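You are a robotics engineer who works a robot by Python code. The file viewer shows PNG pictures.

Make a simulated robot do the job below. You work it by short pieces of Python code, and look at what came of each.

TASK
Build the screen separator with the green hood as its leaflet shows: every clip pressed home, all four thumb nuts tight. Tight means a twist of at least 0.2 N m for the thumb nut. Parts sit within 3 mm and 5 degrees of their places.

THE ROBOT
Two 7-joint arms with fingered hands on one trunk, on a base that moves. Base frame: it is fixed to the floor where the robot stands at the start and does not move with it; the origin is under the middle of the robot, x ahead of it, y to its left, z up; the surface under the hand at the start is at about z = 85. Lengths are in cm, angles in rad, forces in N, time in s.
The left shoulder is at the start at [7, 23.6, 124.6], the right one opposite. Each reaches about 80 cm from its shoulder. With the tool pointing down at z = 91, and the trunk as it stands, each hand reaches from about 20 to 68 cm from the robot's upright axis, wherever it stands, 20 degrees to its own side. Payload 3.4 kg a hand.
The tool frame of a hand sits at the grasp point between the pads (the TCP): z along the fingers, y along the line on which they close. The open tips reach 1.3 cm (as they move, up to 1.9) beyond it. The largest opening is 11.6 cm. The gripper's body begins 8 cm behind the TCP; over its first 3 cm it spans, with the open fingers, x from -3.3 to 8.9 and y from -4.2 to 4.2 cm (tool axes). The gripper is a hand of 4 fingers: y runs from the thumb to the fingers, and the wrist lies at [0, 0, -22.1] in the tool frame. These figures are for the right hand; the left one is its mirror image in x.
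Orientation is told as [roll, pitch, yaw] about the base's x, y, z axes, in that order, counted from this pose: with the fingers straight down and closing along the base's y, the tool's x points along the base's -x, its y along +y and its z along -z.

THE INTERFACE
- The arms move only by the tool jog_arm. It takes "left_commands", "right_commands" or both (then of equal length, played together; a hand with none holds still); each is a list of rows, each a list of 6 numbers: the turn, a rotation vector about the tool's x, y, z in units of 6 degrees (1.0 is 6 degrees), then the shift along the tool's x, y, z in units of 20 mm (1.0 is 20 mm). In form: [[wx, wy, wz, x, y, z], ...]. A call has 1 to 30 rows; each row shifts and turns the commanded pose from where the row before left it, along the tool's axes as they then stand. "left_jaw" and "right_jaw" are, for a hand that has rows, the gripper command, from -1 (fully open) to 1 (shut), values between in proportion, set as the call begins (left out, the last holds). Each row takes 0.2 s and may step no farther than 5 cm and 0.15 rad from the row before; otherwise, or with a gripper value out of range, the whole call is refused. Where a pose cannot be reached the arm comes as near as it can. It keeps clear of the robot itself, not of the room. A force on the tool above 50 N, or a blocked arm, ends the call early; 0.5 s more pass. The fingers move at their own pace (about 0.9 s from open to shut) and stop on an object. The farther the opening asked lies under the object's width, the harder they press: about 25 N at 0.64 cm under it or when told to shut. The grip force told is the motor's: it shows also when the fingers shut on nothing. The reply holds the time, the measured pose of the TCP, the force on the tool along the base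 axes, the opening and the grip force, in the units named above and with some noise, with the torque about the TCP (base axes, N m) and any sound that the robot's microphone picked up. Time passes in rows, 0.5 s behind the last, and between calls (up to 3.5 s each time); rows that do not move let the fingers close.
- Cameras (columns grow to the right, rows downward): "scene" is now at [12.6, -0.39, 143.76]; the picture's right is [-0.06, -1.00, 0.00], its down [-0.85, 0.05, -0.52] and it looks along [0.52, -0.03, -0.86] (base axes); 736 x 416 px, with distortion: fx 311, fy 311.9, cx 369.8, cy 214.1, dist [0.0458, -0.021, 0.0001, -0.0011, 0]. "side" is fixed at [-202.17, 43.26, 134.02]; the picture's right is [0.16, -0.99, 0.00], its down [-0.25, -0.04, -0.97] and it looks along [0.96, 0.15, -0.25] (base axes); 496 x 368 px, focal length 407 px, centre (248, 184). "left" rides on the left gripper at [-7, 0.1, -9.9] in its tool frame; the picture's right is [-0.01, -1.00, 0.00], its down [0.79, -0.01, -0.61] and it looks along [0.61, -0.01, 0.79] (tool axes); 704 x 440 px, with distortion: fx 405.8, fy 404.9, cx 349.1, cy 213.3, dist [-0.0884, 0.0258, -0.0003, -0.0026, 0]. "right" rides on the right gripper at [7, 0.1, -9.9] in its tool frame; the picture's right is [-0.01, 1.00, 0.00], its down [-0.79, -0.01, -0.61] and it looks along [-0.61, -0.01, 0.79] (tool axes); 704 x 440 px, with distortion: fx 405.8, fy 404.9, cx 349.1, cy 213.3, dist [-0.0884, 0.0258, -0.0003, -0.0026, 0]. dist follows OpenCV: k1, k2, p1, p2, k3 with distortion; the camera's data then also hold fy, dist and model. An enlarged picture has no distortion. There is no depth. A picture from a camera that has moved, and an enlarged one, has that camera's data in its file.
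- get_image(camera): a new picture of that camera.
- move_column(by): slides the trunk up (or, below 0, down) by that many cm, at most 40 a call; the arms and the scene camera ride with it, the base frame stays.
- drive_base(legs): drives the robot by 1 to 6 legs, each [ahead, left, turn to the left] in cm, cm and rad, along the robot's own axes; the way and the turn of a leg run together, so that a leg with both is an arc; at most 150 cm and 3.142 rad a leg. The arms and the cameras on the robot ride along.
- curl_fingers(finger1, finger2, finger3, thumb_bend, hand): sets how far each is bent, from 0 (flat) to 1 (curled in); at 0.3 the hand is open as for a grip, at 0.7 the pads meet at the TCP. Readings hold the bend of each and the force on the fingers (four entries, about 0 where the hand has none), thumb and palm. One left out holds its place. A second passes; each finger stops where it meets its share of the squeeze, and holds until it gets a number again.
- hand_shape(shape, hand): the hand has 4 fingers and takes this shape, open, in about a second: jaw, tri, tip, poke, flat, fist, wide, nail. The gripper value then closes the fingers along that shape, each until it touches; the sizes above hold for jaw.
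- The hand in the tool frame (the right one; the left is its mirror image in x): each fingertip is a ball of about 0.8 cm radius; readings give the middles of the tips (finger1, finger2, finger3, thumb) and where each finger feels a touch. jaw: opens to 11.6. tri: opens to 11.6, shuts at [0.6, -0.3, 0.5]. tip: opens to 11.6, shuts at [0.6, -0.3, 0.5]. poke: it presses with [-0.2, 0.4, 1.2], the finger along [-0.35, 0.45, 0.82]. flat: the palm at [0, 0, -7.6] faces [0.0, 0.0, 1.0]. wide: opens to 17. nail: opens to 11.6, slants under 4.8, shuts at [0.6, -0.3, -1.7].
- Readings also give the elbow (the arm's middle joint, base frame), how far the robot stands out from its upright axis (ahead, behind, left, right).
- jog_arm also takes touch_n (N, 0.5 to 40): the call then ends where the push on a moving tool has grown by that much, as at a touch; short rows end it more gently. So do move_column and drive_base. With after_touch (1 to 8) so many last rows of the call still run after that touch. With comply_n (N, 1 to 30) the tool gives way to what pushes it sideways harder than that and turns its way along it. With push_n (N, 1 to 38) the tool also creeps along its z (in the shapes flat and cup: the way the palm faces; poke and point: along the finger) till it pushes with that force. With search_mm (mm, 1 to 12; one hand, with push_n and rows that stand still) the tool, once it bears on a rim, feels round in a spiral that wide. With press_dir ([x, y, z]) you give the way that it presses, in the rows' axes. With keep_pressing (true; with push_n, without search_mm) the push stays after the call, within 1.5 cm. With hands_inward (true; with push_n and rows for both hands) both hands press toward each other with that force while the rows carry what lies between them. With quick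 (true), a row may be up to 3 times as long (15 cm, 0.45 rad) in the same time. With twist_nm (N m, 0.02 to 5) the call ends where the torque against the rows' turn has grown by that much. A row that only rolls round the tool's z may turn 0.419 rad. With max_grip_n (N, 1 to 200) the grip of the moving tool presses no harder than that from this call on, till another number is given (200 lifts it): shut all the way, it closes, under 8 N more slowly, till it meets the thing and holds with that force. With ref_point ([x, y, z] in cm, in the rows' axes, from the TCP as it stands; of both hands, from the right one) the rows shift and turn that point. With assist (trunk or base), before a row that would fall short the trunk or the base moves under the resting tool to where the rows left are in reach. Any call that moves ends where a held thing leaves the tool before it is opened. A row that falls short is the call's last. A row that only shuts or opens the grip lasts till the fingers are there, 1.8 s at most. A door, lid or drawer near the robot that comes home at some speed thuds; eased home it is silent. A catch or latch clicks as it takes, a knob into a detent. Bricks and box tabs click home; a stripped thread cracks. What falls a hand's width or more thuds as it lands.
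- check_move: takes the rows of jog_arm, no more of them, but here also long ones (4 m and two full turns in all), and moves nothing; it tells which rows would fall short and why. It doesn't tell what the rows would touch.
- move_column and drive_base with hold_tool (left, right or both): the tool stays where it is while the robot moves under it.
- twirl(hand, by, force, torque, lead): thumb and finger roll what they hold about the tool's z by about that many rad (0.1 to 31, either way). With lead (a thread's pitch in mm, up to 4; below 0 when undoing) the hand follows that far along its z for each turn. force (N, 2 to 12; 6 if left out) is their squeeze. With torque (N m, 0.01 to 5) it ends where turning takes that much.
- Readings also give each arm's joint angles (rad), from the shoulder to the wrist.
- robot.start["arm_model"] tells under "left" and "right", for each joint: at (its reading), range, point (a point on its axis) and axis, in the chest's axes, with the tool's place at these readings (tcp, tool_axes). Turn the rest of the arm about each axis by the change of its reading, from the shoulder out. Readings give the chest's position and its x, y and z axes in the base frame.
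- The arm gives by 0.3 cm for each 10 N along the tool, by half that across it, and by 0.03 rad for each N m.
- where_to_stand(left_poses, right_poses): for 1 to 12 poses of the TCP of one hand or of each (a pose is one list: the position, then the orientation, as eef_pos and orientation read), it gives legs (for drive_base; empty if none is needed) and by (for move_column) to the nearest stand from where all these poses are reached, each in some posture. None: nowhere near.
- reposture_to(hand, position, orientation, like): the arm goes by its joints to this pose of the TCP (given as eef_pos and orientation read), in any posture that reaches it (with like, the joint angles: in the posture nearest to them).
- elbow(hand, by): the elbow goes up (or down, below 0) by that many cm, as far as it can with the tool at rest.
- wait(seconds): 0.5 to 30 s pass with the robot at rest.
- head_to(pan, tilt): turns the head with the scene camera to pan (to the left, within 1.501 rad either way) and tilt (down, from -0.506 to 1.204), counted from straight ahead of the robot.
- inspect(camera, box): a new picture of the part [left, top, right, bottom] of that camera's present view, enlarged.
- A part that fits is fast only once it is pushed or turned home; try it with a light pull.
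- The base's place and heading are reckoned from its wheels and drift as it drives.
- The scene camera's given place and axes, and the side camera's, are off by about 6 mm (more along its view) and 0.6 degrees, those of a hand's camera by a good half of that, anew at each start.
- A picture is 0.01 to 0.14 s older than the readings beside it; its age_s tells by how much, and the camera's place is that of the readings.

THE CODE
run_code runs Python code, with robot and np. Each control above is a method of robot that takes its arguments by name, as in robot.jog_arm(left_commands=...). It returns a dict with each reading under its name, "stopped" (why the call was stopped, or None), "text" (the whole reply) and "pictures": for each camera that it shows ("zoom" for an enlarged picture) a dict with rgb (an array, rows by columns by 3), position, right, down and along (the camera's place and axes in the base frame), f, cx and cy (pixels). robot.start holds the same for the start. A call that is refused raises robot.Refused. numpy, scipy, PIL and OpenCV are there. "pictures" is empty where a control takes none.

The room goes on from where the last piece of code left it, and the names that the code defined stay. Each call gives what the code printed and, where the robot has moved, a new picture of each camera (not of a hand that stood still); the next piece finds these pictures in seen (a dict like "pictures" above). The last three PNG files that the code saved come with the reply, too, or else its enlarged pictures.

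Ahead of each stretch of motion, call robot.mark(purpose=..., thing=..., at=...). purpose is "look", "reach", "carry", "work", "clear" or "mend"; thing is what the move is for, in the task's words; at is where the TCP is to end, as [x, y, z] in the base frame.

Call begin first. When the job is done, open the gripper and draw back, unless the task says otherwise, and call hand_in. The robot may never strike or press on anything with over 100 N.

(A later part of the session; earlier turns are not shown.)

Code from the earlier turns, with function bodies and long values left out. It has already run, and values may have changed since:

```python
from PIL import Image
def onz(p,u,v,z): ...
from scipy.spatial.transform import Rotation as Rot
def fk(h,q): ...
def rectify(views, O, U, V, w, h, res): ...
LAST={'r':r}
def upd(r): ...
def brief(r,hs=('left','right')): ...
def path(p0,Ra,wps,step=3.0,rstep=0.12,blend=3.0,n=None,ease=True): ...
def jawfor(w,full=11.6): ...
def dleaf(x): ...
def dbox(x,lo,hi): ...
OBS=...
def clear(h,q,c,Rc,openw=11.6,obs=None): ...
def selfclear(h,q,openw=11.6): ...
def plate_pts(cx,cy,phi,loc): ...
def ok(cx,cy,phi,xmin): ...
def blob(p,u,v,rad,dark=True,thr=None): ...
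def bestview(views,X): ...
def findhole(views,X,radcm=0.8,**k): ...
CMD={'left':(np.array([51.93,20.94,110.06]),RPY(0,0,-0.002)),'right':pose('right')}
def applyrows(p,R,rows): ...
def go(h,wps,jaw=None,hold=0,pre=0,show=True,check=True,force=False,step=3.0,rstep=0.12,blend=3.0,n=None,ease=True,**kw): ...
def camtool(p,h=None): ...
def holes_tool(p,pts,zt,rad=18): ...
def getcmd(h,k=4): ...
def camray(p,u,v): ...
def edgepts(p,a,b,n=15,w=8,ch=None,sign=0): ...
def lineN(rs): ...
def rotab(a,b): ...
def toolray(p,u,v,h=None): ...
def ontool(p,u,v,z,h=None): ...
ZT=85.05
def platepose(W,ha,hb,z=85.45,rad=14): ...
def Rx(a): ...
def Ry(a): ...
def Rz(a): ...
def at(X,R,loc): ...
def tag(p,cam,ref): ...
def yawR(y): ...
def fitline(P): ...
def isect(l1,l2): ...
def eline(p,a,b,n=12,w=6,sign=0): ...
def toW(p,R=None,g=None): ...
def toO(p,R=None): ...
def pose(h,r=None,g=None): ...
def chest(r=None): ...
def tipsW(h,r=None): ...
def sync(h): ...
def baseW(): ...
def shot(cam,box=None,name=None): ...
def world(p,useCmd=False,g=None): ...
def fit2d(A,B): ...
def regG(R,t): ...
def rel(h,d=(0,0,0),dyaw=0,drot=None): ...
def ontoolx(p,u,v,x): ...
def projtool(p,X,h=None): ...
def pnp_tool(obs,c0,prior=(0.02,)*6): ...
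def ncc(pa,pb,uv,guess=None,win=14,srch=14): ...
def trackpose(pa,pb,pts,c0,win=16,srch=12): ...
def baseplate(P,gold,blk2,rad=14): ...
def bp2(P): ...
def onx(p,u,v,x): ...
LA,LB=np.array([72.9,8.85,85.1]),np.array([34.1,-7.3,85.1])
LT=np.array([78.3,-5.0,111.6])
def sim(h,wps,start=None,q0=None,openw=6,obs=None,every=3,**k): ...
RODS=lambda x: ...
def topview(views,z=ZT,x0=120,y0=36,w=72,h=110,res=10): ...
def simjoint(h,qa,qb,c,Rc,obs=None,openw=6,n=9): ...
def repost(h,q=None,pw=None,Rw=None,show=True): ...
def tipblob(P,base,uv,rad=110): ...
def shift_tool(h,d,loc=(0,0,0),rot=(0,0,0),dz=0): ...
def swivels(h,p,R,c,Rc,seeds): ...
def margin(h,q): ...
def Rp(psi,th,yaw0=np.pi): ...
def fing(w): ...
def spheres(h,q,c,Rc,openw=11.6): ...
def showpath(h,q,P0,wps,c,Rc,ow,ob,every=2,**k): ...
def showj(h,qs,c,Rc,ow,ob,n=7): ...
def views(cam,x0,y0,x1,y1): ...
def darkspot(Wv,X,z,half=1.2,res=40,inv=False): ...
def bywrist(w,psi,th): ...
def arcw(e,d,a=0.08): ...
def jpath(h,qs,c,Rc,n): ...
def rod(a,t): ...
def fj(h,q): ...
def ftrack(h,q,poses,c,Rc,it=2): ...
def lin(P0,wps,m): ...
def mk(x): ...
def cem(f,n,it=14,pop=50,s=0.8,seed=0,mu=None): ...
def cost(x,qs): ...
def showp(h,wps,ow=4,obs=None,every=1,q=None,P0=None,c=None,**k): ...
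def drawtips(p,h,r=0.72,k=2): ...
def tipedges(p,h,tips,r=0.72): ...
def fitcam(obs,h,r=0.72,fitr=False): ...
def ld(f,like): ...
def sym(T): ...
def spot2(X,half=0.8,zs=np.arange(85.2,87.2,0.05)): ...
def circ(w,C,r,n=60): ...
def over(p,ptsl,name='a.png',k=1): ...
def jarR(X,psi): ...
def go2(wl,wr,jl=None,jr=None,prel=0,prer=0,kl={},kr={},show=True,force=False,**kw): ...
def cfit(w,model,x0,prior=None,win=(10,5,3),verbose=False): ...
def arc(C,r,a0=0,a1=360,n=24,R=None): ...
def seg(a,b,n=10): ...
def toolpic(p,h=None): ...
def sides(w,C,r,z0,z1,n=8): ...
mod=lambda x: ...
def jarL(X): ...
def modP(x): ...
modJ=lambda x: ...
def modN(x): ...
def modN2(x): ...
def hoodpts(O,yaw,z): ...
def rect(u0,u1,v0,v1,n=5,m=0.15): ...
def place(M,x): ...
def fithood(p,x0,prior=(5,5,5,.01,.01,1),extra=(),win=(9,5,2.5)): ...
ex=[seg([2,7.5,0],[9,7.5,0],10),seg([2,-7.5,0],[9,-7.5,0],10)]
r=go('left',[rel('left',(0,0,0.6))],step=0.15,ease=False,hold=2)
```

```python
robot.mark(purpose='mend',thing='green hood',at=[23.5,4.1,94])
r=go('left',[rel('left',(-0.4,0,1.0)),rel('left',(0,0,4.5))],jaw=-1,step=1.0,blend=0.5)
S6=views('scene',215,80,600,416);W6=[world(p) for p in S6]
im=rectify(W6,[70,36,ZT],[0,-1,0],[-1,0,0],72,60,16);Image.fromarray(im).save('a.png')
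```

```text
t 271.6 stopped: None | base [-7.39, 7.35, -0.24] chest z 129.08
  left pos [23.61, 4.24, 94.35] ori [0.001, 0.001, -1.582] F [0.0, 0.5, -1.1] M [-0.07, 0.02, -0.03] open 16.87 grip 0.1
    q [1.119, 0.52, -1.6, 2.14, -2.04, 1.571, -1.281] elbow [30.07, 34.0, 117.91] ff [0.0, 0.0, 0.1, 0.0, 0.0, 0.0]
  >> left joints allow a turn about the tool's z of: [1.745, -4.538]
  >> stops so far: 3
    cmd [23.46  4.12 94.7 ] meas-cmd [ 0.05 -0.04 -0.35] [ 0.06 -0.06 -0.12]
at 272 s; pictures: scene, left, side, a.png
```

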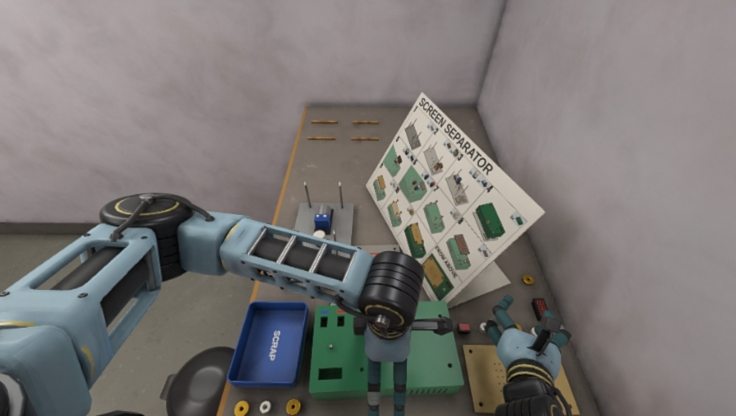

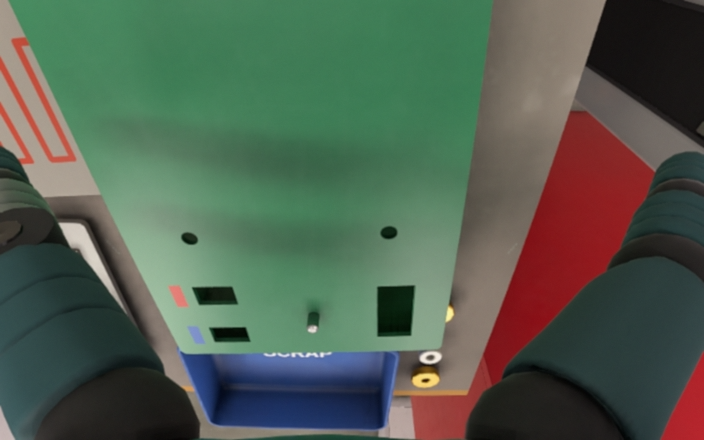

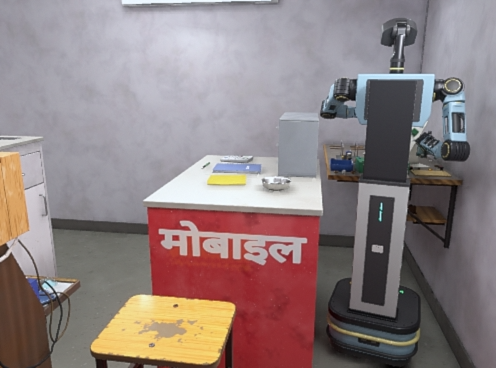

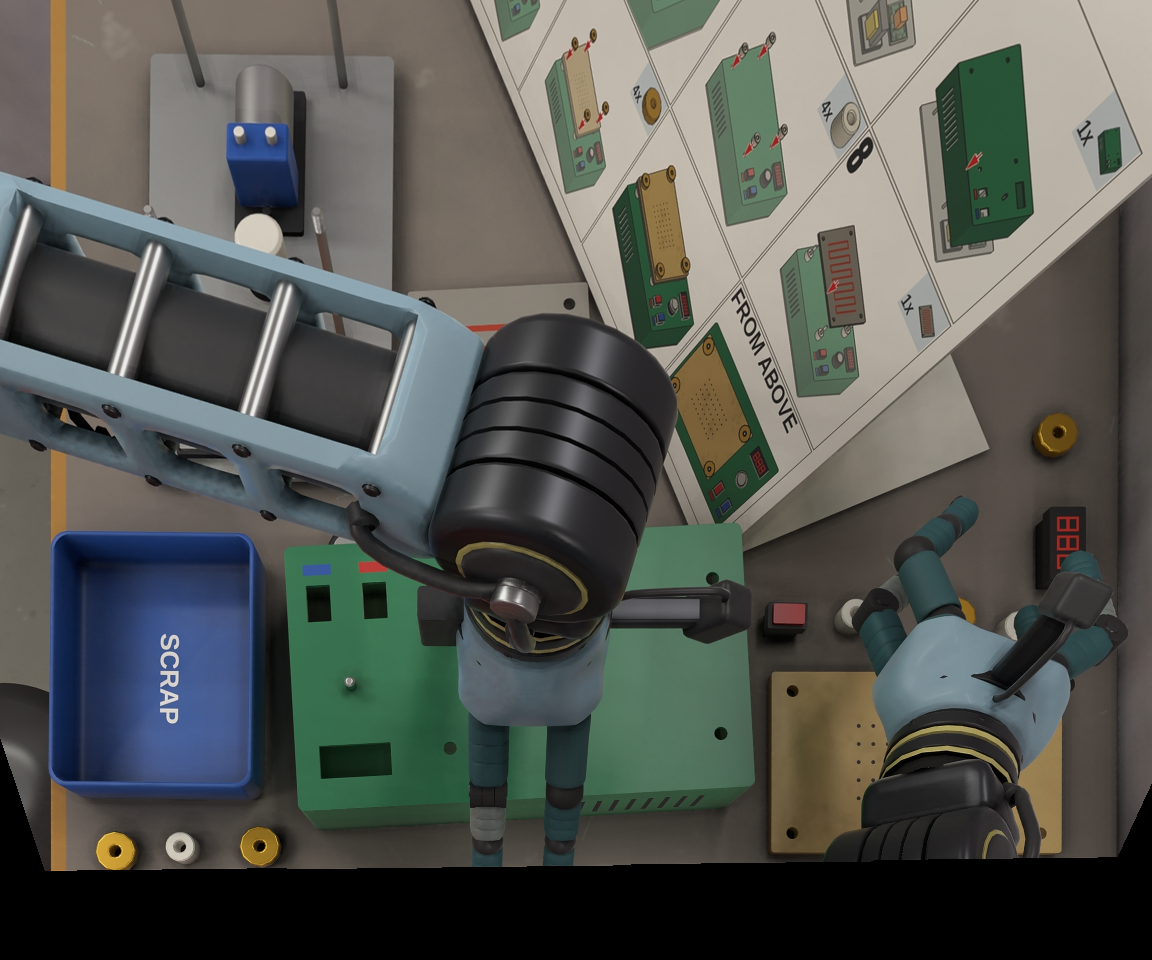

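```python
p=shot('left');w=world(p,useCmd=True);a=onz(w,190,238,91.3);b=onz(w,389,232,91.3);print(a,b)
O=(a+b)/2;yw=np.arctan2((a-b)[1],(a-b)[0])-np.pi/2
xh,e,n=fithood(p,[O[0],O[1],91.3,0,0,yw],extra=ex);print(np.round(xh,3),e,n)
# leaflet now
def leafpt(Wv,uv):
    return uv
p=shot('scene');w=world(p);print('top corners',onz(w,542,210,111.6),onz(w,421,92,111.5),'bottom far',onz(w,364,186,85.2))
LA=LA+[0.3,-0.4,0];LB=LB+[0.9,-0.3,0];LT=LT+[0.3,-0.2,0]
def hoodc(x): return np.array([x[0]+4.2*np.cos(x[5]),x[1]+4.2*np.sin(x[5])])
H0=np.r_[hoodc(xh),91.0,xh[5]];print(H0)
def hands(H,tl=0.1,tr=0.1,gap=0.0,dep=2.2):
    Rh=Rz(H[3]);C=np.array(H[:3]);out={}
    for h,s,t in(('left',1,tl),('right',-1,tr)):
        R=Rh@Rot.from_euler('x',-s*t).as_matrix()@yawR(np.pi/2)
        out[h]=at(C+Rh@np.array([0,s*(7.5+0.75+gap),-dep]),R,[1.9*s,0,0.4])
    return out
hd=hands(H0);print(hd['left'][0],hd['right'][0],hd['right'][0]-22.15*hd['right'][1][:,2])
for cz in(129,135,141):
  for tr in(0.05,0.35):
    c,Rc=chest();c=c.copy();c[2]=cz;P=hands(H0,tr=tr)['right']
    Q=swivels('right',*P,c,Rc,[[0.3,0.4,-0.8,1.9,0,-1.5,0]])
    print(cz,tr)
    for q in sorted(Q,key=lambda q:q[1]):
        el=c+Rc@fk('right',q)[2][3]
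        if -0.05<q[1] and el[1]>-27: print('  ',q,np.round(el),round(selfclear('right',q,6),1))
```

```text
[30.24  8.57 91.3 ] [21.53  8.1  91.3 ]
[25.93  8.42 91.22 -0.    0.   -1.52] 0.15 146
top corners [ 40.39 -21.44 111.6 ] [ 79.03  -5.59 111.5 ] bottom far [73.42  8.63 85.2 ]
[26.16  4.23 91.   -1.52]
[36.33  4.78 89.01] [15.99  3.68 89.01] [ 13.79   3.56 111.05]
129 0.05
   [-0.13  0.   -0.96  2.06 -0.15 -1.94 -0.97] [ -8. -15. 102.] 0.9
   [ 1.56  0.01 -2.18  2.06  1.19 -1.07  0.31] [ 21. -22. 127.] 4.5
   [-0.03  0.07 -1.02  2.06 -0.02 -1.95 -0.85] [ -5. -17. 102.] 1.5
   [ 1.44  0.08 -2.1   2.06  1.12 -1.18  0.25] [ 20. -24. 124.] 4.5
   [ 0.07  0.13 -1.09  2.06  0.1  -1.95 -0.73] [ -3. -19. 102.] 2.1
   [ 1.31  0.15 -2.01  2.06  1.05 -1.3   0.19] [ 19. -25. 121.] 4.5
   [ 0.18  0.18 -1.17  2.06  0.22 -1.93 -0.61] [ -1. -21. 102.] 2.8
   [ 1.19  0.2  -1.92  2.06  0.98 -1.4   0.12] [ 17. -26. 118.] 4.5
   [ 0.3   0.22 -1.25  2.06  0.33 -1.9  -0.5 ] [  2. -23. 103.] 3.5
   [ 1.06  0.24 -1.83  2.06  0.9  -1.5   0.05] [ 16. -27. 115.] 4.5
   [ 0.42  0.25 -1.34  2.06  0.44 -1.86 -0.39] [  4. -24. 104.] 4.4
   [ 0.93  0.27 -1.73  2.06  0.82 -1.59 -0.03] [ 14. -27. 112.] 4.5
   [ 0.54  0.27 -1.43  2.06  0.54 -1.81 -0.29] [  7. -25. 106.] 4.5
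   [ 0.8   0.28 -1.63  2.06  0.74 -1.67 -0.11] [ 11. -27. 110.] 4.5
   [ 0.67  0.28 -1.53  2.06  0.64 -1.74 -0.2 ] [  9. -26. 108.] 4.5
129 0.35
   [ 1.39  0.01 -2.22  2.17  0.71 -1.35  0.58] [ 20. -22. 123.] -0.9
   [-0.5   0.01 -0.93  2.17 -0.56 -1.51 -1.12] [-17. -13. 104.] -1.1
   [ 1.28  0.09 -2.15  2.17  0.64 -1.43  0.47] [ 19. -23. 120.] -0.9
   [-0.38  0.09 -1.    2.17 -0.48 -1.58 -1.  ] [-15. -15. 103.] -0.9
   [ 1.15  0.16 -2.07  2.17  0.57 -1.5   0.36] [ 17. -25. 117.] -0.9
   [-0.26  0.16 -1.07  2.17 -0.39 -1.63 -0.89] [-12. -18. 102.] -0.9
   [ 1.03  0.22 -1.99  2.17  0.49 -1.57  0.25] [ 15. -26. 114.] -0.9
   [-0.14  0.22 -1.15  2.17 -0.3  -1.67 -0.77] [-10. -20. 102.] -0.9
   [-0.01  0.27 -1.24  2.17 -0.21 -1.7  -0.66] [ -7. -22. 102.] -0.9
   [ 0.9   0.27 -1.9   2.17  0.41 -1.62  0.14] [ 13. -27. 111.] -0.9
   [ 0.11  0.31 -1.33  2.17 -0.12 -1.72 -0.54] [ -4. -24. 102.] -0.9
   [ 0.24  0.33 -1.42  2.17 -0.03 -1.73 -0.42] [ -1. -25. 103.] -0.9
   [ 0.37  0.34 -1.52  2.17  0.06 -1.73 -0.31] [  2. -26. 104.] -0.9
   [ 0.51  0.34 -1.62  2.17  0.15 -1.72 -0.19] [  5. -27. 106.] -0.9
135 0.05
   [-0.19  0.02 -0.91  1.91 -0.17 -1.73 -0.99] [ -9. -15. 108.] 3.8
   [ 1.34  0.03 -2.22  1.91  1.03 -1.08  0.25] [ 20. -22. 127.] 6.5
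   [-0.09  0.09 -1.    1.91 -0.06 -1.75 -0.88] [ -7. -17. 108.] 4.2
   [ 1.22  0.1  -2.13  1.91  0.96 -1.18  0.18] [ 18. -24. 124.] 6.5
   [ 0.02  0.15 -1.08  1.91  0.05 -1.75 -0.76] [ -5. -19. 108.] 4.5
   [ 1.11  0.17 -2.03  1.91  0.88 -1.28  0.1 ] [ 17. -25. 122.] 6.5
   [ 0.13  0.2  -1.18  1.91  0.16 -1.74 -0.65] [ -2. -21. 108.] 4.6
   [ 0.99  0.22 -1.93  1.91  0.81 -1.37  0.02] [ 15. -26. 119.] 6.5
   [ 0.24  0.24 -1.28  1.91  0.27 -1.71 -0.54] [  0. -23. 109.] 4.9
   [ 0.86  0.26 -1.82  1.91  0.73 -1.45 -0.06] [ 12. -26. 117.] 6.5
   [ 0.36  0.27 -1.38  1.91  0.37 -1.68 -0.44] [  3. -24. 110.] 5.4
   [ 0.74  0.28 -1.71  1.91  0.64 -1.52 -0.15] [ 10. -26. 115.] 6.5
   [ 0.49  0.29 -1.49  1.91  0.46 -1.64 -0.34] [  5. -25. 111.] 6.0
   [ 0.61  0.29 -1.6   1.91  0.56 -1.58 -0.24] [  8. -26. 113.] 6.5
135 0.35
   [ 1.28 -0.04 -2.33  2.    0.59 -1.26  0.6 ] [ 19. -20. 125.] 3.9
   [-0.53  0.   -0.84  2.   -0.54 -1.31 -1.1 ] [-18. -12. 110.] 2.3
   [ 1.17  0.06 -2.26  2.    0.52 -1.32  0.48] [ 18. -22. 123.] 3.9
   [-0.43  0.09 -0.92  2.   -0.47 -1.37 -0.98] [-16. -15. 109.] 3.9
   [ 1.06  0.14 -2.17  2.    0.46 -1.38  0.37] [ 16. -24. 120.] 3.9
   [-0.31  0.17 -1.01  2.   -0.4  -1.42 -0.87] [-14. -18. 109.] 3.9
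   [ 0.94  0.21 -2.08  2.    0.38 -1.43  0.25] [ 14. -26. 118.] 3.9
   [-0.2   0.23 -1.11  2.   -0.32 -1.46 -0.76] [-11. -20. 108.] 3.9
   [ 0.82  0.27 -1.98  2.    0.31 -1.47  0.14] [ 11. -26. 116.] 3.9
   [-0.07  0.29 -1.21  2.   -0.25 -1.5  -0.64] [ -8. -22. 108.] 3.9
   [ 0.7   0.31 -1.87  2.    0.23 -1.5   0.03] [  9. -27. 114.] 3.9
   [ 0.05  0.32 -1.32  2.   -0.17 -1.52 -0.53] [ -6. -24. 108.] 3.9
   [ 0.57  0.34 -1.76  2.    0.15 -1.53 -0.08] [  6. -27. 112.] 3.9
   [ 0.18  0.35 -1.43  2.   -0.09 -1.54 -0.42] [ -3. -25. 109.] 3.9
   [ 0.44  0.36 -1.65  2.    0.07 -1.54 -0.2 ] [  3. -27. 111.] 3.9
   [ 0.31  0.36 -1.54  2.   -0.01 -1.54 -0.31] [  0. -26. 110.] 3.9
141 0.05
   [ 1.22 -0.04 -2.32  1.72  0.96 -0.97  0.24] [ 19. -20. 130.] 10.0
   [-0.22 -0.   -0.86  1.72 -0.19 -1.53 -1.01] [-10. -14. 114.] 4.5
   [ 1.12  0.04 -2.22  1.72  0.89 -1.06  0.16] [ 17. -22. 128.] 10.1
   [-0.12  0.07 -0.96  1.72 -0.09 -1.55 -0.9 ] [ -8. -17. 114.] 5.7
   [ 1.02  0.11 -2.12  1.72  0.82 -1.15  0.08] [ 16. -23. 125.] 10.0
   [-0.02  0.14 -1.06  1.72  0.02 -1.55 -0.79] [ -6. -19. 114.] 6.6
   [ 0.91  0.17 -2.    1.72  0.74 -1.23 -0.01] [ 14. -24. 123.] 9.6
   [ 0.09  0.19 -1.17  1.72  0.12 -1.55 -0.68] [ -3. -21. 114.] 6.6
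   [ 0.79  0.22 -1.89  1.72  0.66 -1.3  -0.1 ] [ 11. -25. 121.] 9.0
   [ 0.2   0.23 -1.29  1.72  0.22 -1.53 -0.58] [ -1. -22. 114.] 6.7
   [ 0.67  0.25 -1.77  1.72  0.58 -1.36 -0.19] [  9. -25. 119.] 8.3
   [ 0.32  0.25 -1.41  1.72  0.31 -1.5  -0.48] [  2. -23. 115.] 7.0
   [ 0.56  0.26 -1.65  1.72  0.49 -1.42 -0.28] [  7. -25. 118.] 7.8
   [ 0.44  0.26 -1.52  1.72  0.4  -1.46 -0.38] [  4. -24. 116.] 7.4
141 0.35
   [-0.53 -0.03 -0.76  1.79 -0.54 -1.11 -1.08] [-17. -12. 116.] 2.0
   [ 1.06  0.   -2.35  1.79  0.45 -1.2   0.5 ] [ 17. -21. 126.] 7.6
   [-0.43  0.06 -0.85  1.79 -0.48 -1.17 -0.96] [-16. -15. 115.] 4.1
   [ 0.96  0.09 -2.25  1.79  0.38 -1.25  0.39] [ 15. -23. 124.] 7.6
   [-0.33  0.14 -0.96  1.79 -0.42 -1.22 -0.85] [-14. -17. 115.] 6.0
   [ 0.86  0.17 -2.14  1.79  0.31 -1.29  0.27] [ 12. -24. 122.] 7.6
   [-0.22  0.21 -1.07  1.79 -0.35 -1.27 -0.73] [-11. -19. 114.] 7.0
   [ 0.75  0.23 -2.03  1.79  0.23 -1.32  0.15] [ 10. -25. 120.] 7.2
   [-0.1   0.26 -1.18  1.79 -0.28 -1.3  -0.62] [ -9. -21. 114.] 7.2
   [ 0.63  0.28 -1.91  1.79  0.16 -1.34  0.04] [  7. -26. 119.] 6.9
   [ 0.02  0.3  -1.3   1.79 -0.21 -1.33 -0.51] [ -6. -23. 114.] 7.1
   [ 0.51  0.31 -1.79  1.79  0.08 -1.35 -0.07] [  5. -26. 117.] 6.7
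   [ 0.14  0.33 -1.42  1.79 -0.14 -1.35 -0.4 ] [ -4. -24. 115.] 6.9
   [ 0.39  0.33 -1.67  1.79  0.01 -1.36 -0.18] [  2. -26. 116.] 6.7
   [ 0.26  0.34 -1.55  1.79 -0.06 -1.36 -0.29] [ -1. -25. 115.] 6.7
at 272 s; pictures: a.png
```

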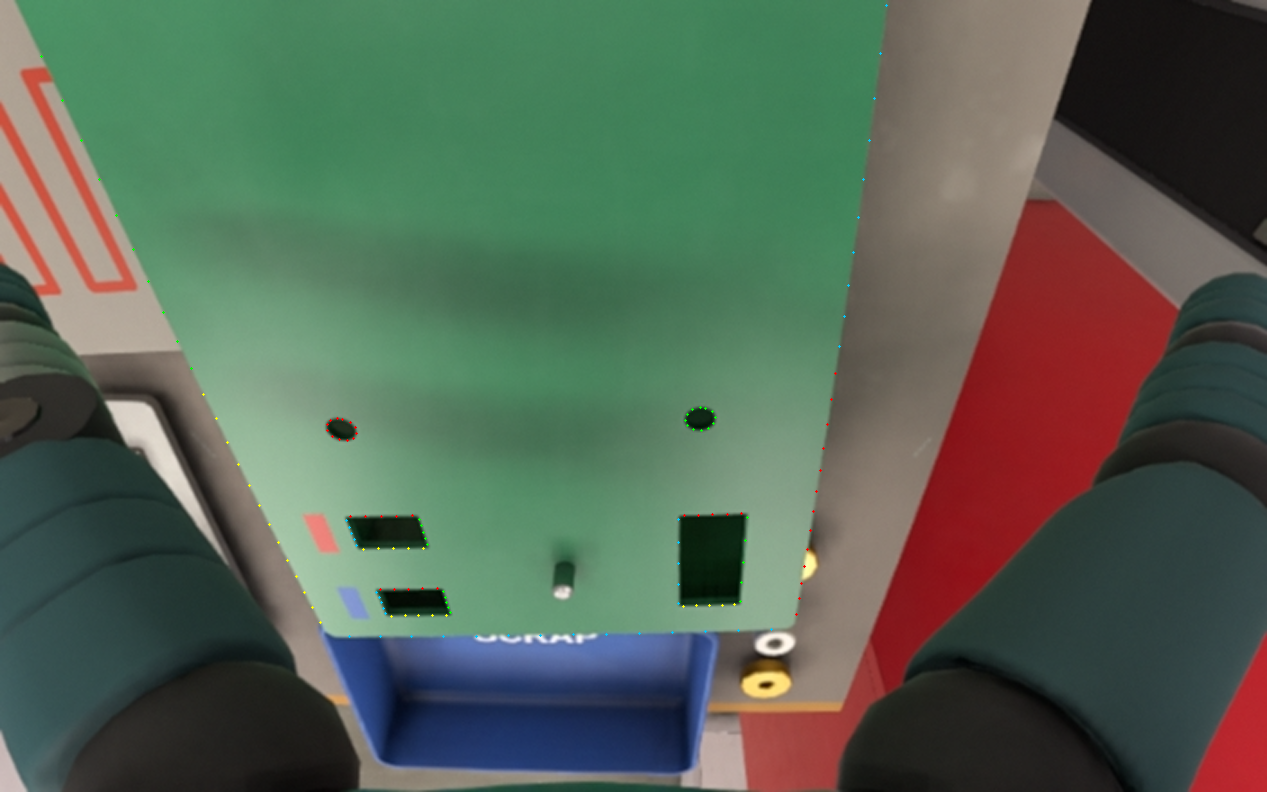

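```python
def hands(H,tl=0.1,tr=0.12,gap=0.0,dep=2.2,g=None):
    Rh=Rz(H[3]);C=np.array(H[:3]);out={}
    for h,s,t,yw,px in(('left',1,tl,np.pi/2,1.9),('right',-1,tr,-np.pi/2,1.9)):
        R=Rh@Rot.from_euler('x',-s*t).as_matrix()@yawR(yw)
        out[h]=at(C+Rh@np.array([0,s*(7.5+0.75+gap),-dep]),R,[px,0,0.4])
    return out
hd=hands(H0);print(hd['right'][0],hd['right'][1][:,0],hd['right'][1][:,2])
def rep(h,o,ps,c,Rc,obs,ow=6,every=3):
    for i,((p,R),(q,el,wr,e)) in enumerate(zip(ps,o)):
        if i%every==0 or i==len(ps)-1: print(h[0],i,np.round(p,1),q,'el',np.round(el),'self',round(selfclear(h,q,ow),1),' '.join(f"{k}:{v[0]}{v[1][:3]}" for k,v in clear(h,q,c,Rc,ow,obs).items()))
def hbox(H):
    def f(x):
        d=Rz(-H[3])@(x-np.array(H[:3]));return dbox(d,[-13,-7.5,-6],[13,7.5,0])
    return f
o3={'wall':OBS['wall'],'leaf':dleaf,'hood':hbox(H0)}
DZ=7.0;c,Rc=chest();c=c+[0,0,DZ];b0=baseW()
q={h:np.array(LAST['r'][h+'_joint angles']) for h in CMD};S={h:(CMD[h][0]+[0,0,DZ],CMD[h][1]) for h in CMD}
pre=hands(H0,gap=1.0)
WB={'right':[(np.array([22,-8,97.5]),Rp(-0.2,0.65)),(pre['right'][0]+[0,-0.7,5],pre['right'][1]),pre['right']],'left':[(pre['left'][0]+[-1,0,6],pre['left'][1]),pre['left']]}
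for h in('right','left'):
    ps=path(*S[h],WB[h],step=2.5);o=ftrack(h,q[h],ps,c,Rc,it=3);rep(h,o,ps,c,Rc,o3,every=2);q[h]=o[-1][0]
qB=dict(q)
```

```text
[15.99  3.68 88.97] [0.99 0.05 0.12] [ 0.12  0.01 -0.99]
r 0 [ 29.3 -19.9 101.2] [-0.55  0.17 -0.4   2.23 -0.81 -0.82  2.43] el [-19. -18. 112.] self 3.2 wall:8.6j2 leaf:5.2tip hood:10.3j2
r 2 [ 27.  -16.1 100. ] [-0.58  0.17 -0.48  2.29 -0.72 -0.94  2.31] el [-19. -18. 112.] self 1.8 wall:9.2elb leaf:7.5tip hood:7.2tip
r 4 [ 24.6 -12.2  98.8] [-0.59  0.15 -0.56  2.32 -0.65 -1.06  2.21] el [-20. -17. 112.] self 0.9 wall:10.1elb leaf:10.4tip hood:5.3tip
r 6 [22.2 -8.4 97.6] [-0.6   0.11 -0.64  2.32 -0.6  -1.19  2.12] el [-20. -16. 112.] self 0.3 wall:11.3elb leaf:13.0tip hood:4.3tip
r 8 [19.8 -4.6 96.4] [-0.57  0.04 -0.71  2.28 -0.56 -1.36  2.01] el [-19. -14. 112.] self -0.2 wall:12.0upp leaf:14.9tip hood:3.3tip
r 10 [17.4 -0.8 95.2] [-0.54 -0.05 -0.77  2.21 -0.53 -1.54  1.92] el [-17. -11. 112.] self -0.4 wall:12.6upp leaf:17.2tip hood:3.4tip
r 12 [15.4  2.4 93.3] [-0.51 -0.13 -0.79  2.09 -0.5  -1.63  1.88] el [-16.  -9. 112.] self 0.4 wall:13.1upp leaf:19.0tip hood:1.7tip
r 14 [15.   3.5 89.8] [-0.49 -0.14 -0.77  1.96 -0.47 -1.55  1.9 ] el [-15.  -9. 111.] self 1.2 wall:13.1upp leaf:18.6tip hood:1.0tip
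r 15 [15.   3.6 89. ] [-0.49 -0.14 -0.76  1.93 -0.46 -1.53  1.91] el [-15.  -9. 111.] self 1.2 wall:13.1upp leaf:18.5tip hood:0.9tip
l 0 [ 24.    4.1 101.4] [ 1.11  0.52 -1.59  2.11 -2.03  1.57 -1.25] el [ 29.  34. 125.] self 13.2 wall:28.3cam leaf:17.6tip hood:9.2tip
l 2 [ 25.8   4.2 100.5] [ 1.08  0.53 -1.56  2.04 -2.03  1.56 -1.1 ] el [ 29.  34. 124.] self 14.2 wall:28.6cam leaf:16.9cam hood:8.2tip
l 4 [27.6  4.4 99.5] [ 1.06  0.53 -1.53  1.96 -2.03  1.56 -0.95] el [ 29.  34. 124.] self 15.2 wall:29.2cam leaf:15.4cam hood:7.2tip
l 6 [29.4  4.5 98.6] [ 1.03  0.52 -1.49  1.89 -2.03  1.55 -0.8 ] el [ 29.  34. 123.] self 16.0 wall:30.2cam leaf:14.6cam hood:6.2tip
l 8 [31.2  4.6 97.6] [ 1.    0.52 -1.46  1.8  -2.02  1.53 -0.65] el [ 28.  34. 123.] self 16.6 wall:31.4cam leaf:12.9tip hood:5.4tip
l 10 [33.1  4.7 96.7] [ 0.98  0.5  -1.42  1.71 -2.02  1.52 -0.5 ] el [ 28.  34. 122.] self 16.8 wall:31.3knu leaf:11.6tip hood:4.4tip
l 12 [34.9  4.8 95.8] [ 0.96  0.49 -1.39  1.62 -2.02  1.51 -0.35] el [ 28.  34. 122.] self 16.4 wall:31.6knu leaf:10.4tip hood:3.6tip
l 14 [36.4  4.8 93.7] [ 0.93  0.46 -1.38  1.51 -2.04  1.46 -0.27] el [ 28.  33. 121.] self 15.8 wall:31.8knu leaf:8.9tip hood:1.7tip
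l 16 [37.2  4.8 89.8] [ 0.89  0.4  -1.4   1.37 -2.06  1.38 -0.32] el [ 27.  32. 120.] self 14.6 wall:31.8knu leaf:6.8tip hood:0.8tip
l 17 [37.3  4.8 89. ] [ 0.89  0.39 -1.4   1.34 -2.07  1.36 -0.33] el [ 27.  31. 120.] self 14.3 wall:31.8knu leaf:6.4tip hood:0.9tip
at 272 s; pictures: none, as the robot has not moved
```

```python
DZ=12.0;c,Rc=chest();c=c+[0,0,DZ]
q={h:np.array(LAST['r'][h+'_joint angles']) for h in CMD};S={h:(CMD[h][0]+[0,0,DZ],CMD[h][1]) for h in CMD}
def selfw(h,q,P=None):
    P=fj(h,q)[3] if P is None else P;el,wr=P[3],P[5];B=([-9,-17,-16],[12.6,17,7])
    a=min(dbox(el+(wr-el)*t,*B) for t in(0.25,0.5,0.75,1))-5
    u=min(dbox(P[1]+(el-P[1])*t,*B) for t in(0.6,0.8,1))-5.3
    col=dbox(el,[-26,-11,-100],[-6,11,0])-6
    return a,u,col
endR=[(pre['right'][0]+[0,-0.5,4.6],pre['right'][1]),pre['right']]
bw=[(np.array([24,-10,99.]),Rp(0,0.55))]
def mkB(x): return [(bw[0][0]+5*x[:3],Rot.from_rotvec(0.4*x[3:6]).as_matrix()@bw[0][1])]+endR
def costB(x):
    w=mkB(x);ps=lin(S['right'],w,6);o=ftrack('right',q['right'],ps,c,Rc);k=0
    for (p,R),(qq,el,wr,e) in list(zip(ps,o))[1:]:
        a,u,col=selfw('right',qq)
        k+=max(0,-22.5-el[1])**2+max(0,0.12-qq[1])**2*300+max(0,5-a)**2*.3+max(0,qq[3]-2.38)**2*300+max(0,9-dleaf(p))**2*.3+max(0,abs(qq[6])-2.7)**2*100
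    L=sum(np.linalg.norm(a[0]-b[0])+15*Rot.from_matrix(a[1].T@b[1]).magnitude() for a,b in zip([S['right']]+w[:-1],w))
    return k+0.2*L+max(0,95-w[0][0][2])**2
b=cem(costB,6,it=12,pop=42);print(b[0]);WB={'right':mkB(b[1]),'left':[(pre['left'][0]+[-1,0,6],pre['left'][1]),pre['left']]}
for h in('right','left'):
    ps=path(*S[h],WB[h],step=2.5);o=ftrack(h,q[h],ps,c,Rc,it=3);rep(h,o,ps,c,Rc,o3,every=2 if h=='right' else 6);qB[h]=o[-1][0]
```

```text
13.047011516248725
r 0 [ 29.9 -20.2 106. ] [-0.52  0.19 -0.39  2.23 -0.74 -0.82  2.41] el [-18. -19. 116.] self 3.5 wall:8.3elb leaf:5.8tip hood:14.6tip
r 2 [ 29.5 -17.3 104. ] [-0.46  0.25 -0.41  2.25 -0.4  -0.97  2.26] el [-17. -21. 116.] self 3.3 wall:6.3elb leaf:6.4tip hood:11.8tip
r 4 [ 29.  -14.4 102.1] [-0.37  0.28 -0.41  2.23 -0.1  -1.11  2.16] el [-15. -22. 115.] self 4.3 wall:5.0elb leaf:7.4tip hood:9.6tip
r 6 [ 28.6 -11.5 100.2] [-0.27  0.28 -0.4   2.16  0.18 -1.23  2.08] el [-12. -23. 115.] self 5.3 wall:4.4elb leaf:6.8tip hood:8.1tip
r 8 [28.2 -8.6 98.3] [-0.16  0.25 -0.4   2.03  0.41 -1.33  2.  ] el [ -9. -23. 114.] self 7.0 wall:4.4elb leaf:6.4tip hood:4.7tip
r 10 [26.4 -5.7 96.7] [-0.12  0.22 -0.46  1.96  0.45 -1.41  1.99] el [ -8. -22. 114.] self 6.9 wall:5.1elb leaf:7.9tip hood:2.6tip
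r 12 [22.8 -2.8 95.7] [-0.16  0.21 -0.61  2.    0.25 -1.47  2.07] el [ -9. -21. 114.] self 5.5 wall:6.2elb leaf:11.5tip hood:2.1tip
r 14 [19.1  0.  94.7] [-0.19  0.18 -0.78  2.    0.03 -1.54  2.15] el [-10. -19. 114.] self 4.6 wall:7.6elb leaf:15.4tip hood:2.1tip
r 16 [15.9  2.5 93.1] [-0.21  0.13 -0.93  1.93 -0.14 -1.58  2.21] el [-10. -18. 114.] self 4.9 wall:9.3elb leaf:18.5tip hood:1.3tip
r 18 [15.   3.5 89.8] [-0.21  0.11 -0.96  1.8  -0.18 -1.5   2.24] el [-10. -17. 114.] self 6.0 wall:10.0elb leaf:18.6tip hood:1.0tip
r 19 [15.   3.6 89. ] [-0.2   0.1  -0.96  1.77 -0.18 -1.47  2.25] el [-10. -17. 114.] self 5.9 wall:10.0elb leaf:18.5tip hood:0.9tip
l 0 [ 24.    4.1 106.2] [ 1.11  0.52 -1.59  2.11 -2.04  1.57 -1.25] el [ 29.  34. 130.] self 13.2 wall:28.3cam leaf:19.9tip hood:14.0tip
l 6 [ 29.4   4.5 101.3] [ 1.    0.51 -1.52  1.84 -2.07  1.5  -0.82] el [ 28.  34. 128.] self 15.7 wall:30.2cam leaf:15.9cam hood:8.9tip
l 12 [34.9  4.8 96.3] [ 0.9   0.45 -1.42  1.51 -2.08  1.42 -0.4 ] el [ 27.  33. 125.] self 15.2 wall:31.6knu leaf:10.7tip hood:4.2tip
l 17 [37.3  4.8 89. ] [ 0.83  0.31 -1.42  1.15 -2.1   1.25 -0.41] el [ 26.  29. 123.] self 12.4 wall:31.8knu leaf:6.4tip hood:0.9tip
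at 272 s; pictures: none, as the robot has not moved
```

```python
SB=np.array([5,8,-0.1]);HF=np.array([52.58,19.32,103.4,-0.013])
def ride(H,ba,bb):
    d=Rz(bb[2]-ba[2])@np.r_[H[:2]-ba[:2],0];return np.array([bb[0]+d[0],bb[1]+d[1],H[2],H[3]+bb[2]-ba[2]])
H1=ride(HF,SB,baseW());print(H1)
def hpath(Hs,**k):
    ps=path(np.array(Hs[0][:3]),Rz(Hs[0][3]),[(np.array(H[:3]),Rz(H[3])) for H in Hs[1:]],**k);return [np.r_[p,np.arctan2(R[1,0],R[0,0])] for p,R in ps]
HP=hpath([H0,H0+[0,0,4.5,0],np.array([30,6,101,-1.15]),H1],step=2.0,rstep=0.075,blend=2);print(len(HP))
def hoodclear(H):
    Rh=Rz(H[3]);P=[np.array(H[:3])+Rh@np.array([u,v,z]) for u in(-13,0,13) for v in(-7.5,7.5) for z in(-6,0)]
    return round(min(dleaf(x) for x in P),1)
for h in('right','left'):
    ps=[hands(H)[h] for H in HP];o=ftrack(h,qB[h],ps,c,Rc,it=3);rep(h,o,ps,c,Rc,{'wall':OBS['wall'],'leaf':dleaf},every=3)
print([(np.round(H,1).tolist(),hoodclear(H)) for H in HP[::3]])
```

```text
[ 41.14  11.9  103.4   -0.15]
23
r 0 [16.   3.7 90. ] [-0.18  0.09 -0.96  1.78 -0.17 -1.51  2.23] el [ -9. -17. 114.] self 5.7 wall:10.3elb leaf:17.9tip
r 3 [17.   3.2 94.7] [-0.15  0.09 -0.96  1.92 -0.13 -1.66  2.13] el [ -9. -17. 114.] self 4.3 wall:9.9elb leaf:18.4tip
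r 6 [19.7  2.2 97.9] [-0.03  0.1  -0.93  1.97 -0.   -1.76  1.92] el [ -5. -18. 114.] self 3.7 wall:8.9elb leaf:16.8tip
r 9 [23.   1.4 99.3] [ 0.1   0.1  -0.9   1.93  0.13 -1.79  1.71] el [ -2. -19. 114.] self 4.5 wall:8.1elb leaf:14.9tip
r 12 [26.7  0.9 99.8] [ 0.23  0.08 -0.87  1.82  0.25 -1.77  1.49] el [  2. -19. 115.] self 5.2 wall:7.6elb leaf:12.6tip
r 15 [ 30.8   0.8 100.3] [ 0.37  0.05 -0.86  1.66  0.37 -1.75  1.26] el [  5. -19. 116.] self 5.0 wall:7.6elb leaf:10.8tip
r 18 [ 35.1   1.1 100.8] [ 0.53 -0.01 -0.86  1.45  0.46 -1.7   1.02] el [  9. -19. 118.] self 5.5 wall:8.3elb leaf:10.0tip
r 21 [ 39.1   1.7 101.3] [ 0.69 -0.09 -0.86  1.19  0.54 -1.63  0.78] el [ 13. -17. 121.] self 6.8 wall:9.8elb leaf:9.7tip
r 22 [ 39.7   1.8 101.4] [ 0.71 -0.11 -0.86  1.15  0.55 -1.62  0.75] el [ 13. -17. 122.] self 7.0 wall:10.1elb leaf:9.7tip
l 0 [36.3  4.8 90.1] [ 0.83  0.34 -1.42  1.24 -2.11  1.28 -0.36] el [ 26.  30. 123.] self 12.9 wall:31.8knu leaf:7.2tip
l 3 [37.1  6.  94.8] [ 0.87  0.45 -1.37  1.41 -2.07  1.38 -0.25] el [ 27.  33. 125.] self 15.0 wall:32.9knu leaf:10.2tip
l 6 [38.8  9.2 98. ] [ 0.88  0.57 -1.3   1.53 -2.03  1.43 -0.08] el [ 27.  36. 126.] self 17.0 wall:36.1knu leaf:14.0tip
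l 9 [40.2 12.3 99.4] [ 0.86  0.67 -1.24  1.58 -2.01  1.43  0.07] el [ 26.  39. 127.] self 18.4 wall:39.4knu leaf:16.7tip
l 12 [41.2 15.2 99.9] [ 0.84  0.76 -1.19  1.61 -1.99  1.41  0.22] el [ 25.  41. 127.] self 19.5 wall:42.8knu leaf:18.8tip
l 15 [ 41.9  17.9 100.4] [ 0.81  0.84 -1.15  1.65 -1.98  1.39  0.38] el [ 24.  43. 128.] self 20.5 wall:46.2knu leaf:21.0tip
l 18 [ 42.3  20.1 100.9] [ 0.78  0.91 -1.11  1.68 -1.96  1.37  0.55] el [ 23.  45. 129.] self 21.4 wall:49.1blo leaf:23.1tip
l 21 [ 42.6  21.8 101.3] [ 0.75  0.96 -1.08  1.71 -1.96  1.36  0.72] el [ 23.  46. 129.] self 22.0 wall:50.6blo leaf:24.9tip
l 22 [ 42.6  22.  101.4] [ 0.75  0.97 -1.07  1.71 -1.96  1.36  0.74] el [ 22.  46. 129.] self 22.1 wall:50.8blo leaf:25.1tip
[([26.2, 4.2, 92.0, -1.5], np.float64(0.2)), ([27.0, 4.6, 96.8, -1.4], np.float64(2.6)), ([29.3, 5.7, 100.0, -1.2], np.float64(5.3)), ([31.6, 6.8, 101.3, -1.0], np.float64(5.9)), ([34.0, 8.1, 101.9, -0.8], np.float64(5.2)), ([36.3, 9.4, 102.4, -0.6], np.float64(5.6)), ([38.7, 10.6, 102.9, -0.4], np.float64(6.5)), ([40.9, 11.8, 103.3, -0.2], np.float64(7.9))]
at 272 s; pictures: none, as the robot has not moved
```

```python
robot.mark(purpose='reach',thing='green hood',at=[float(x) for x in pre['left'][0]])
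r=upd(robot.move_column(by=12.0));sync('left');sync('right');brief(r)
print(CMD['left'][0]-S['left'][0],CMD['right'][0]-S['right'][0])
WB2={h:WB[h][:-1]+[(pre[h][0]+[0,0,2.9],pre[h][1])] for h in WB}
r=go2(WB2['left'],WB2['right'],jl=jawfor(6.2,17),jr=jawfor(6.2),kl=dict(step=2.5),kr=dict(step=2.5))
```

```text
t 273.6 stopped: None | base [-7.39, 7.35, -0.24] chest z 140.97
  left pos [23.61, 4.3, 106.43] ori [0.002, 0.0, -1.583] F [0.2, 0.8, 0.1] M [0.0, 0.0, -0.02] open 16.87 grip 0.1
    q [1.114, 0.52, -1.597, 2.138, -2.046, 1.573, -1.285] elbow [29.81, 33.9, 129.81] ff [0.1, 0.0, 0.0, 0.0, 0.0, 0.0]
  right pos [29.77, -21.14, 106.51] ori [0.003, 1.121, 2.717] F [0.1, 0.7, -0.4] M [0.01, -0.01, -0.03] open 4.97 grip 0.2
    q [-0.55, 0.171, -0.374, 2.225, -0.841, -0.778, 2.468] elbow [-18.56, -17.73, 116.7] ff [0.1, 0.0, 0.0, 0.1, 0.1, 0.1]
  >> stops so far: 3
[-0.    0.11 -0.26] [-0.02 -0.09  0.07]
t 277.9 stopped: None | base [-7.39, 7.34, -0.24] chest z 140.99
  left pos [37.4, 4.82, 91.82] ori [0.002, 0.103, 0.047] F [0.2, -0.1, -0.6] M [0.03, 0.0, 0.02] open 6.18 grip 0.0
    q [0.86, 0.367, -1.412, 1.29, -2.089, 1.326, -0.347] elbow [27.17, 31.1, 123.82] ff [0.0, 0.0, 0.1, 0.0, 0.0, 0.1]
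  right pos [15.22, 3.92, 91.84] ori [-0.002, 0.121, -3.099] F [-0.3, -0.3, -0.2] M [-0.01, -0.01, -0.01] open 6.24 grip 0.1
    q [-0.223, 0.101, -0.967, 1.876, -0.202, -1.569, 2.234] elbow [-10.29, -16.3, 113.73] ff [0.1, 0.1, 0.1, 0.0, 0.0, 0.0]
  >> left joints allow a turn about the tool's z of: [2.618, -3.665]
  >> right joints allow a turn about the tool's z of: [1.047, -6.283]
  >> stops so far: 3
    left cmd [37.32  4.84 91.91] meas-cmd [-0.03 -0.07 -0.09]
    right cmd [14.99  3.62 91.87] meas-cmd [ 0.13  0.07 -0.03]
at 278 s; pictures: scene, right, left, side
```

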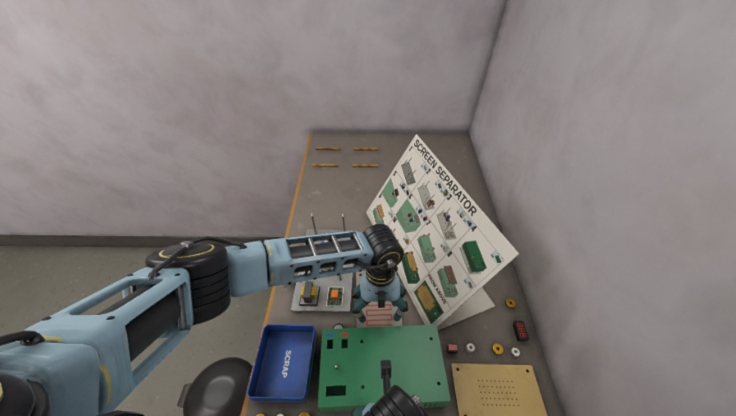

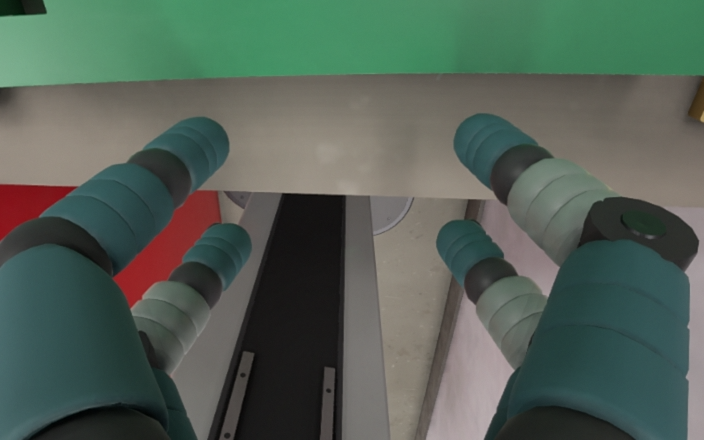

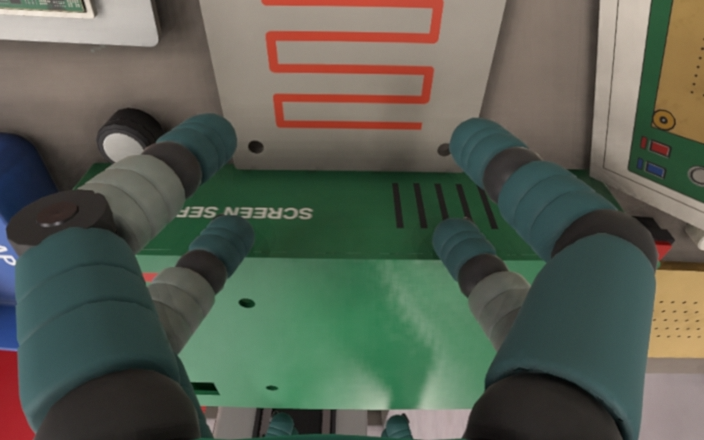

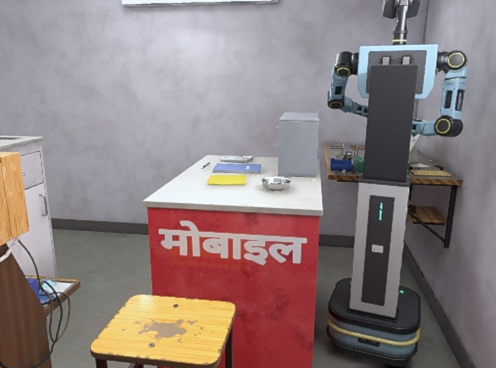

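```python
pr=shot('right');wr_=world(pr,useCmd=True);pl=shot('left');wl_=world(pl,useCmd=True)
def toH(X,H): return Rz(-H[3])@(np.array(X)-np.array(H[:3]))
print('right',[toH(onz(wr_,*uv,91.0),H0) for uv in edgepts(pr,(100,83),(620,73),n=4,w=8)])
print('left',[toH(onz(wl_,*uv,91.05),H0) for uv in edgepts(pl,(270,258),(425,260),n=3,w=6)],toH(onz(wl_,246.5,303,91.05),H0),toH(onz(wl_,272,388,91.05),H0))
print([toH(t,H0) for t in tipsW('right')],[toH(t,H0) for t in tipsW('left')])
print('knob',onz(wl_,126,147,86.85),'heater holes',onz(wl_,256,147,85.45),onz(wl_,445,150,85.45))
```

```text
right [array([-6.55, -7.68,  0.  ]), array([-1.77, -7.63,  0.  ]), array([ 2.84, -7.57,  0.  ]), array([ 7.66, -7.52,  0.  ])]
left [array([-2.77,  7.61,  0.05]), array([0.17, 7.6 , 0.05]), array([3.12, 7.58, 0.05])] [-4.18  4.55  0.05] [-4.18 -4.16  0.05]
[array([ 3.9 , -9.12,  0.5 ]), array([  3.71, -12.91,   0.14]), array([ -3.95, -12.83,   0.13]), array([-3.93, -9.  ,  0.61])] [array([-3.78, 13.05,  0.17]), array([-3.83,  9.26,  0.55]), array([3.97, 9.18, 0.53]), array([ 3.98, 12.89,  0.19])]
knob [35.4  14.09 86.85] heater holes [34.77  8.81 85.45] [35.2   0.09 85.45]
at 278 s; pictures: none, as the robot has not moved
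```

```python
vv=Rz(H0[3])[:,1]
wl=[rel('left',[0,0,-2.0]),rel('left',-0.75*vv+[0,0,-2.9])];wr=[rel('right',[0,0,-2.0]),rel('right',0.1*vv+[0,0,-2.9])]
r=go2(wl,wr,kl=dict(step=1.0,blend=0.8),kr=dict(step=1.0,blend=0.8))
robot.mark(purpose='carry',thing='green hood',at=[52.6,29.4,89.8])
z=[[0.]*6]*8
mid=(CMD['left'][0]+CMD['right'][0])/2;ref=CMD['right'][1].T@(mid-CMD['right'][0]);print(ref)
r=upd(robot.jog_arm(left_commands=z,right_commands=z,push_n=16,hands_inward=True,ref_point=[float(x) for x in ref]));brief(r)
old={h:CMD[h] for h in CMD};sync('left');sync('right');print({h:(CMD[h][0]-old[h][0],pose(h)[0]-old[h][0]) for h in CMD})
```

```text
t 279.4 stopped: None | base [-7.39, 7.35, -0.24] chest z 140.99
  left pos [36.87, 4.81, 89.07] ori [0.002, 0.103, 0.047] F [-0.2, 0.3, -0.2] M [0.02, 0.01, -0.03] open 6.18 grip 0.1
    q [0.824, 0.328, -1.433, 1.204, -2.11, 1.26, -0.37] elbow [26.05, 29.92, 123.38] ff [0.0, 0.1, 0.1, 0.0, 0.1, 0.0]
  right pos [15.25, 3.92, 89.18] ori [-0.002, 0.121, -3.099] F [0.0, -0.3, -0.1] M [-0.01, -0.01, 0.0] open 6.24 grip 0.0
    q [-0.222, 0.098, -0.955, 1.782, -0.197, -1.477, 2.239] elbow [-10.57, -16.33, 113.93] ff [0.0, 0.0, 0.0, 0.0, 0.1, 0.0]
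  >> left joints allow a turn about the tool's z of: [2.618, -3.665]
  >> right joints allow a turn about the tool's z of: [1.047, -6.283]
  >> stops so far: 3
    left cmd [36.57  4.8  89.01] meas-cmd [ 0.19 -0.04  0.06]
    right cmd [15.09  3.63 88.97] meas-cmd [0.06 0.07 0.21]
[10.68  0.    1.27]
t 281.1 stopped: None | base [-7.39, 7.35, -0.24] chest z 140.99
  left pos [36.07, 4.9, 88.93] ori [0.005, 0.095, 0.048] F [15.9, 1.3, -1.0] M [0.01, 0.01, -0.04] open 6.18 grip 0.1
    q [0.813, 0.346, -1.442, 1.251, -2.129, 1.262, -0.332] elbow [26.24, 30.75, 122.97] ff [0.0, 8.3, 7.9, 0.1, 0.0, 0.0]
  right pos [16.06, 4.07, 88.93] ori [0.003, 0.112, -3.096] F [-16.0, -0.9, -0.4] M [-0.06, -0.01, 0.04] open 6.06 grip 0.1
    q [-0.199, 0.073, -0.944, 1.751, -0.188, -1.484, 2.224] elbow [-9.63, -15.95, 113.89] ff [7.6, 0.0, 0.0, 0.0, 8.7, 0.0]
  >> left_mean force: [10.79, 0.58, -0.7]
  >> left_touch: [-, [2.29, 3.96, 0.57], [2.37, -3.91, 0.48], -]
  >> right_mean force: [-10.4, -0.74, 0.15]
  >> right_touch: [[2.35, 3.87, 0.63], -, -, [2.43, -3.87, 0.48]]
  >> left joints allow a turn about the tool's z of: [2.793, -3.665]
  >> right joints allow a turn about the tool's z of: [0.873, -6.283]
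  >> stops so far: 3
{'left': (array([-1.31, -0.09,  0.02]), array([-0.61,  0.04, -0.08])), 'right': (array([1.43, 0.13, 0.02]), array([ 0.87,  0.22, -0.04]))}
at 281 s; pictures: scene, right, left, side
```

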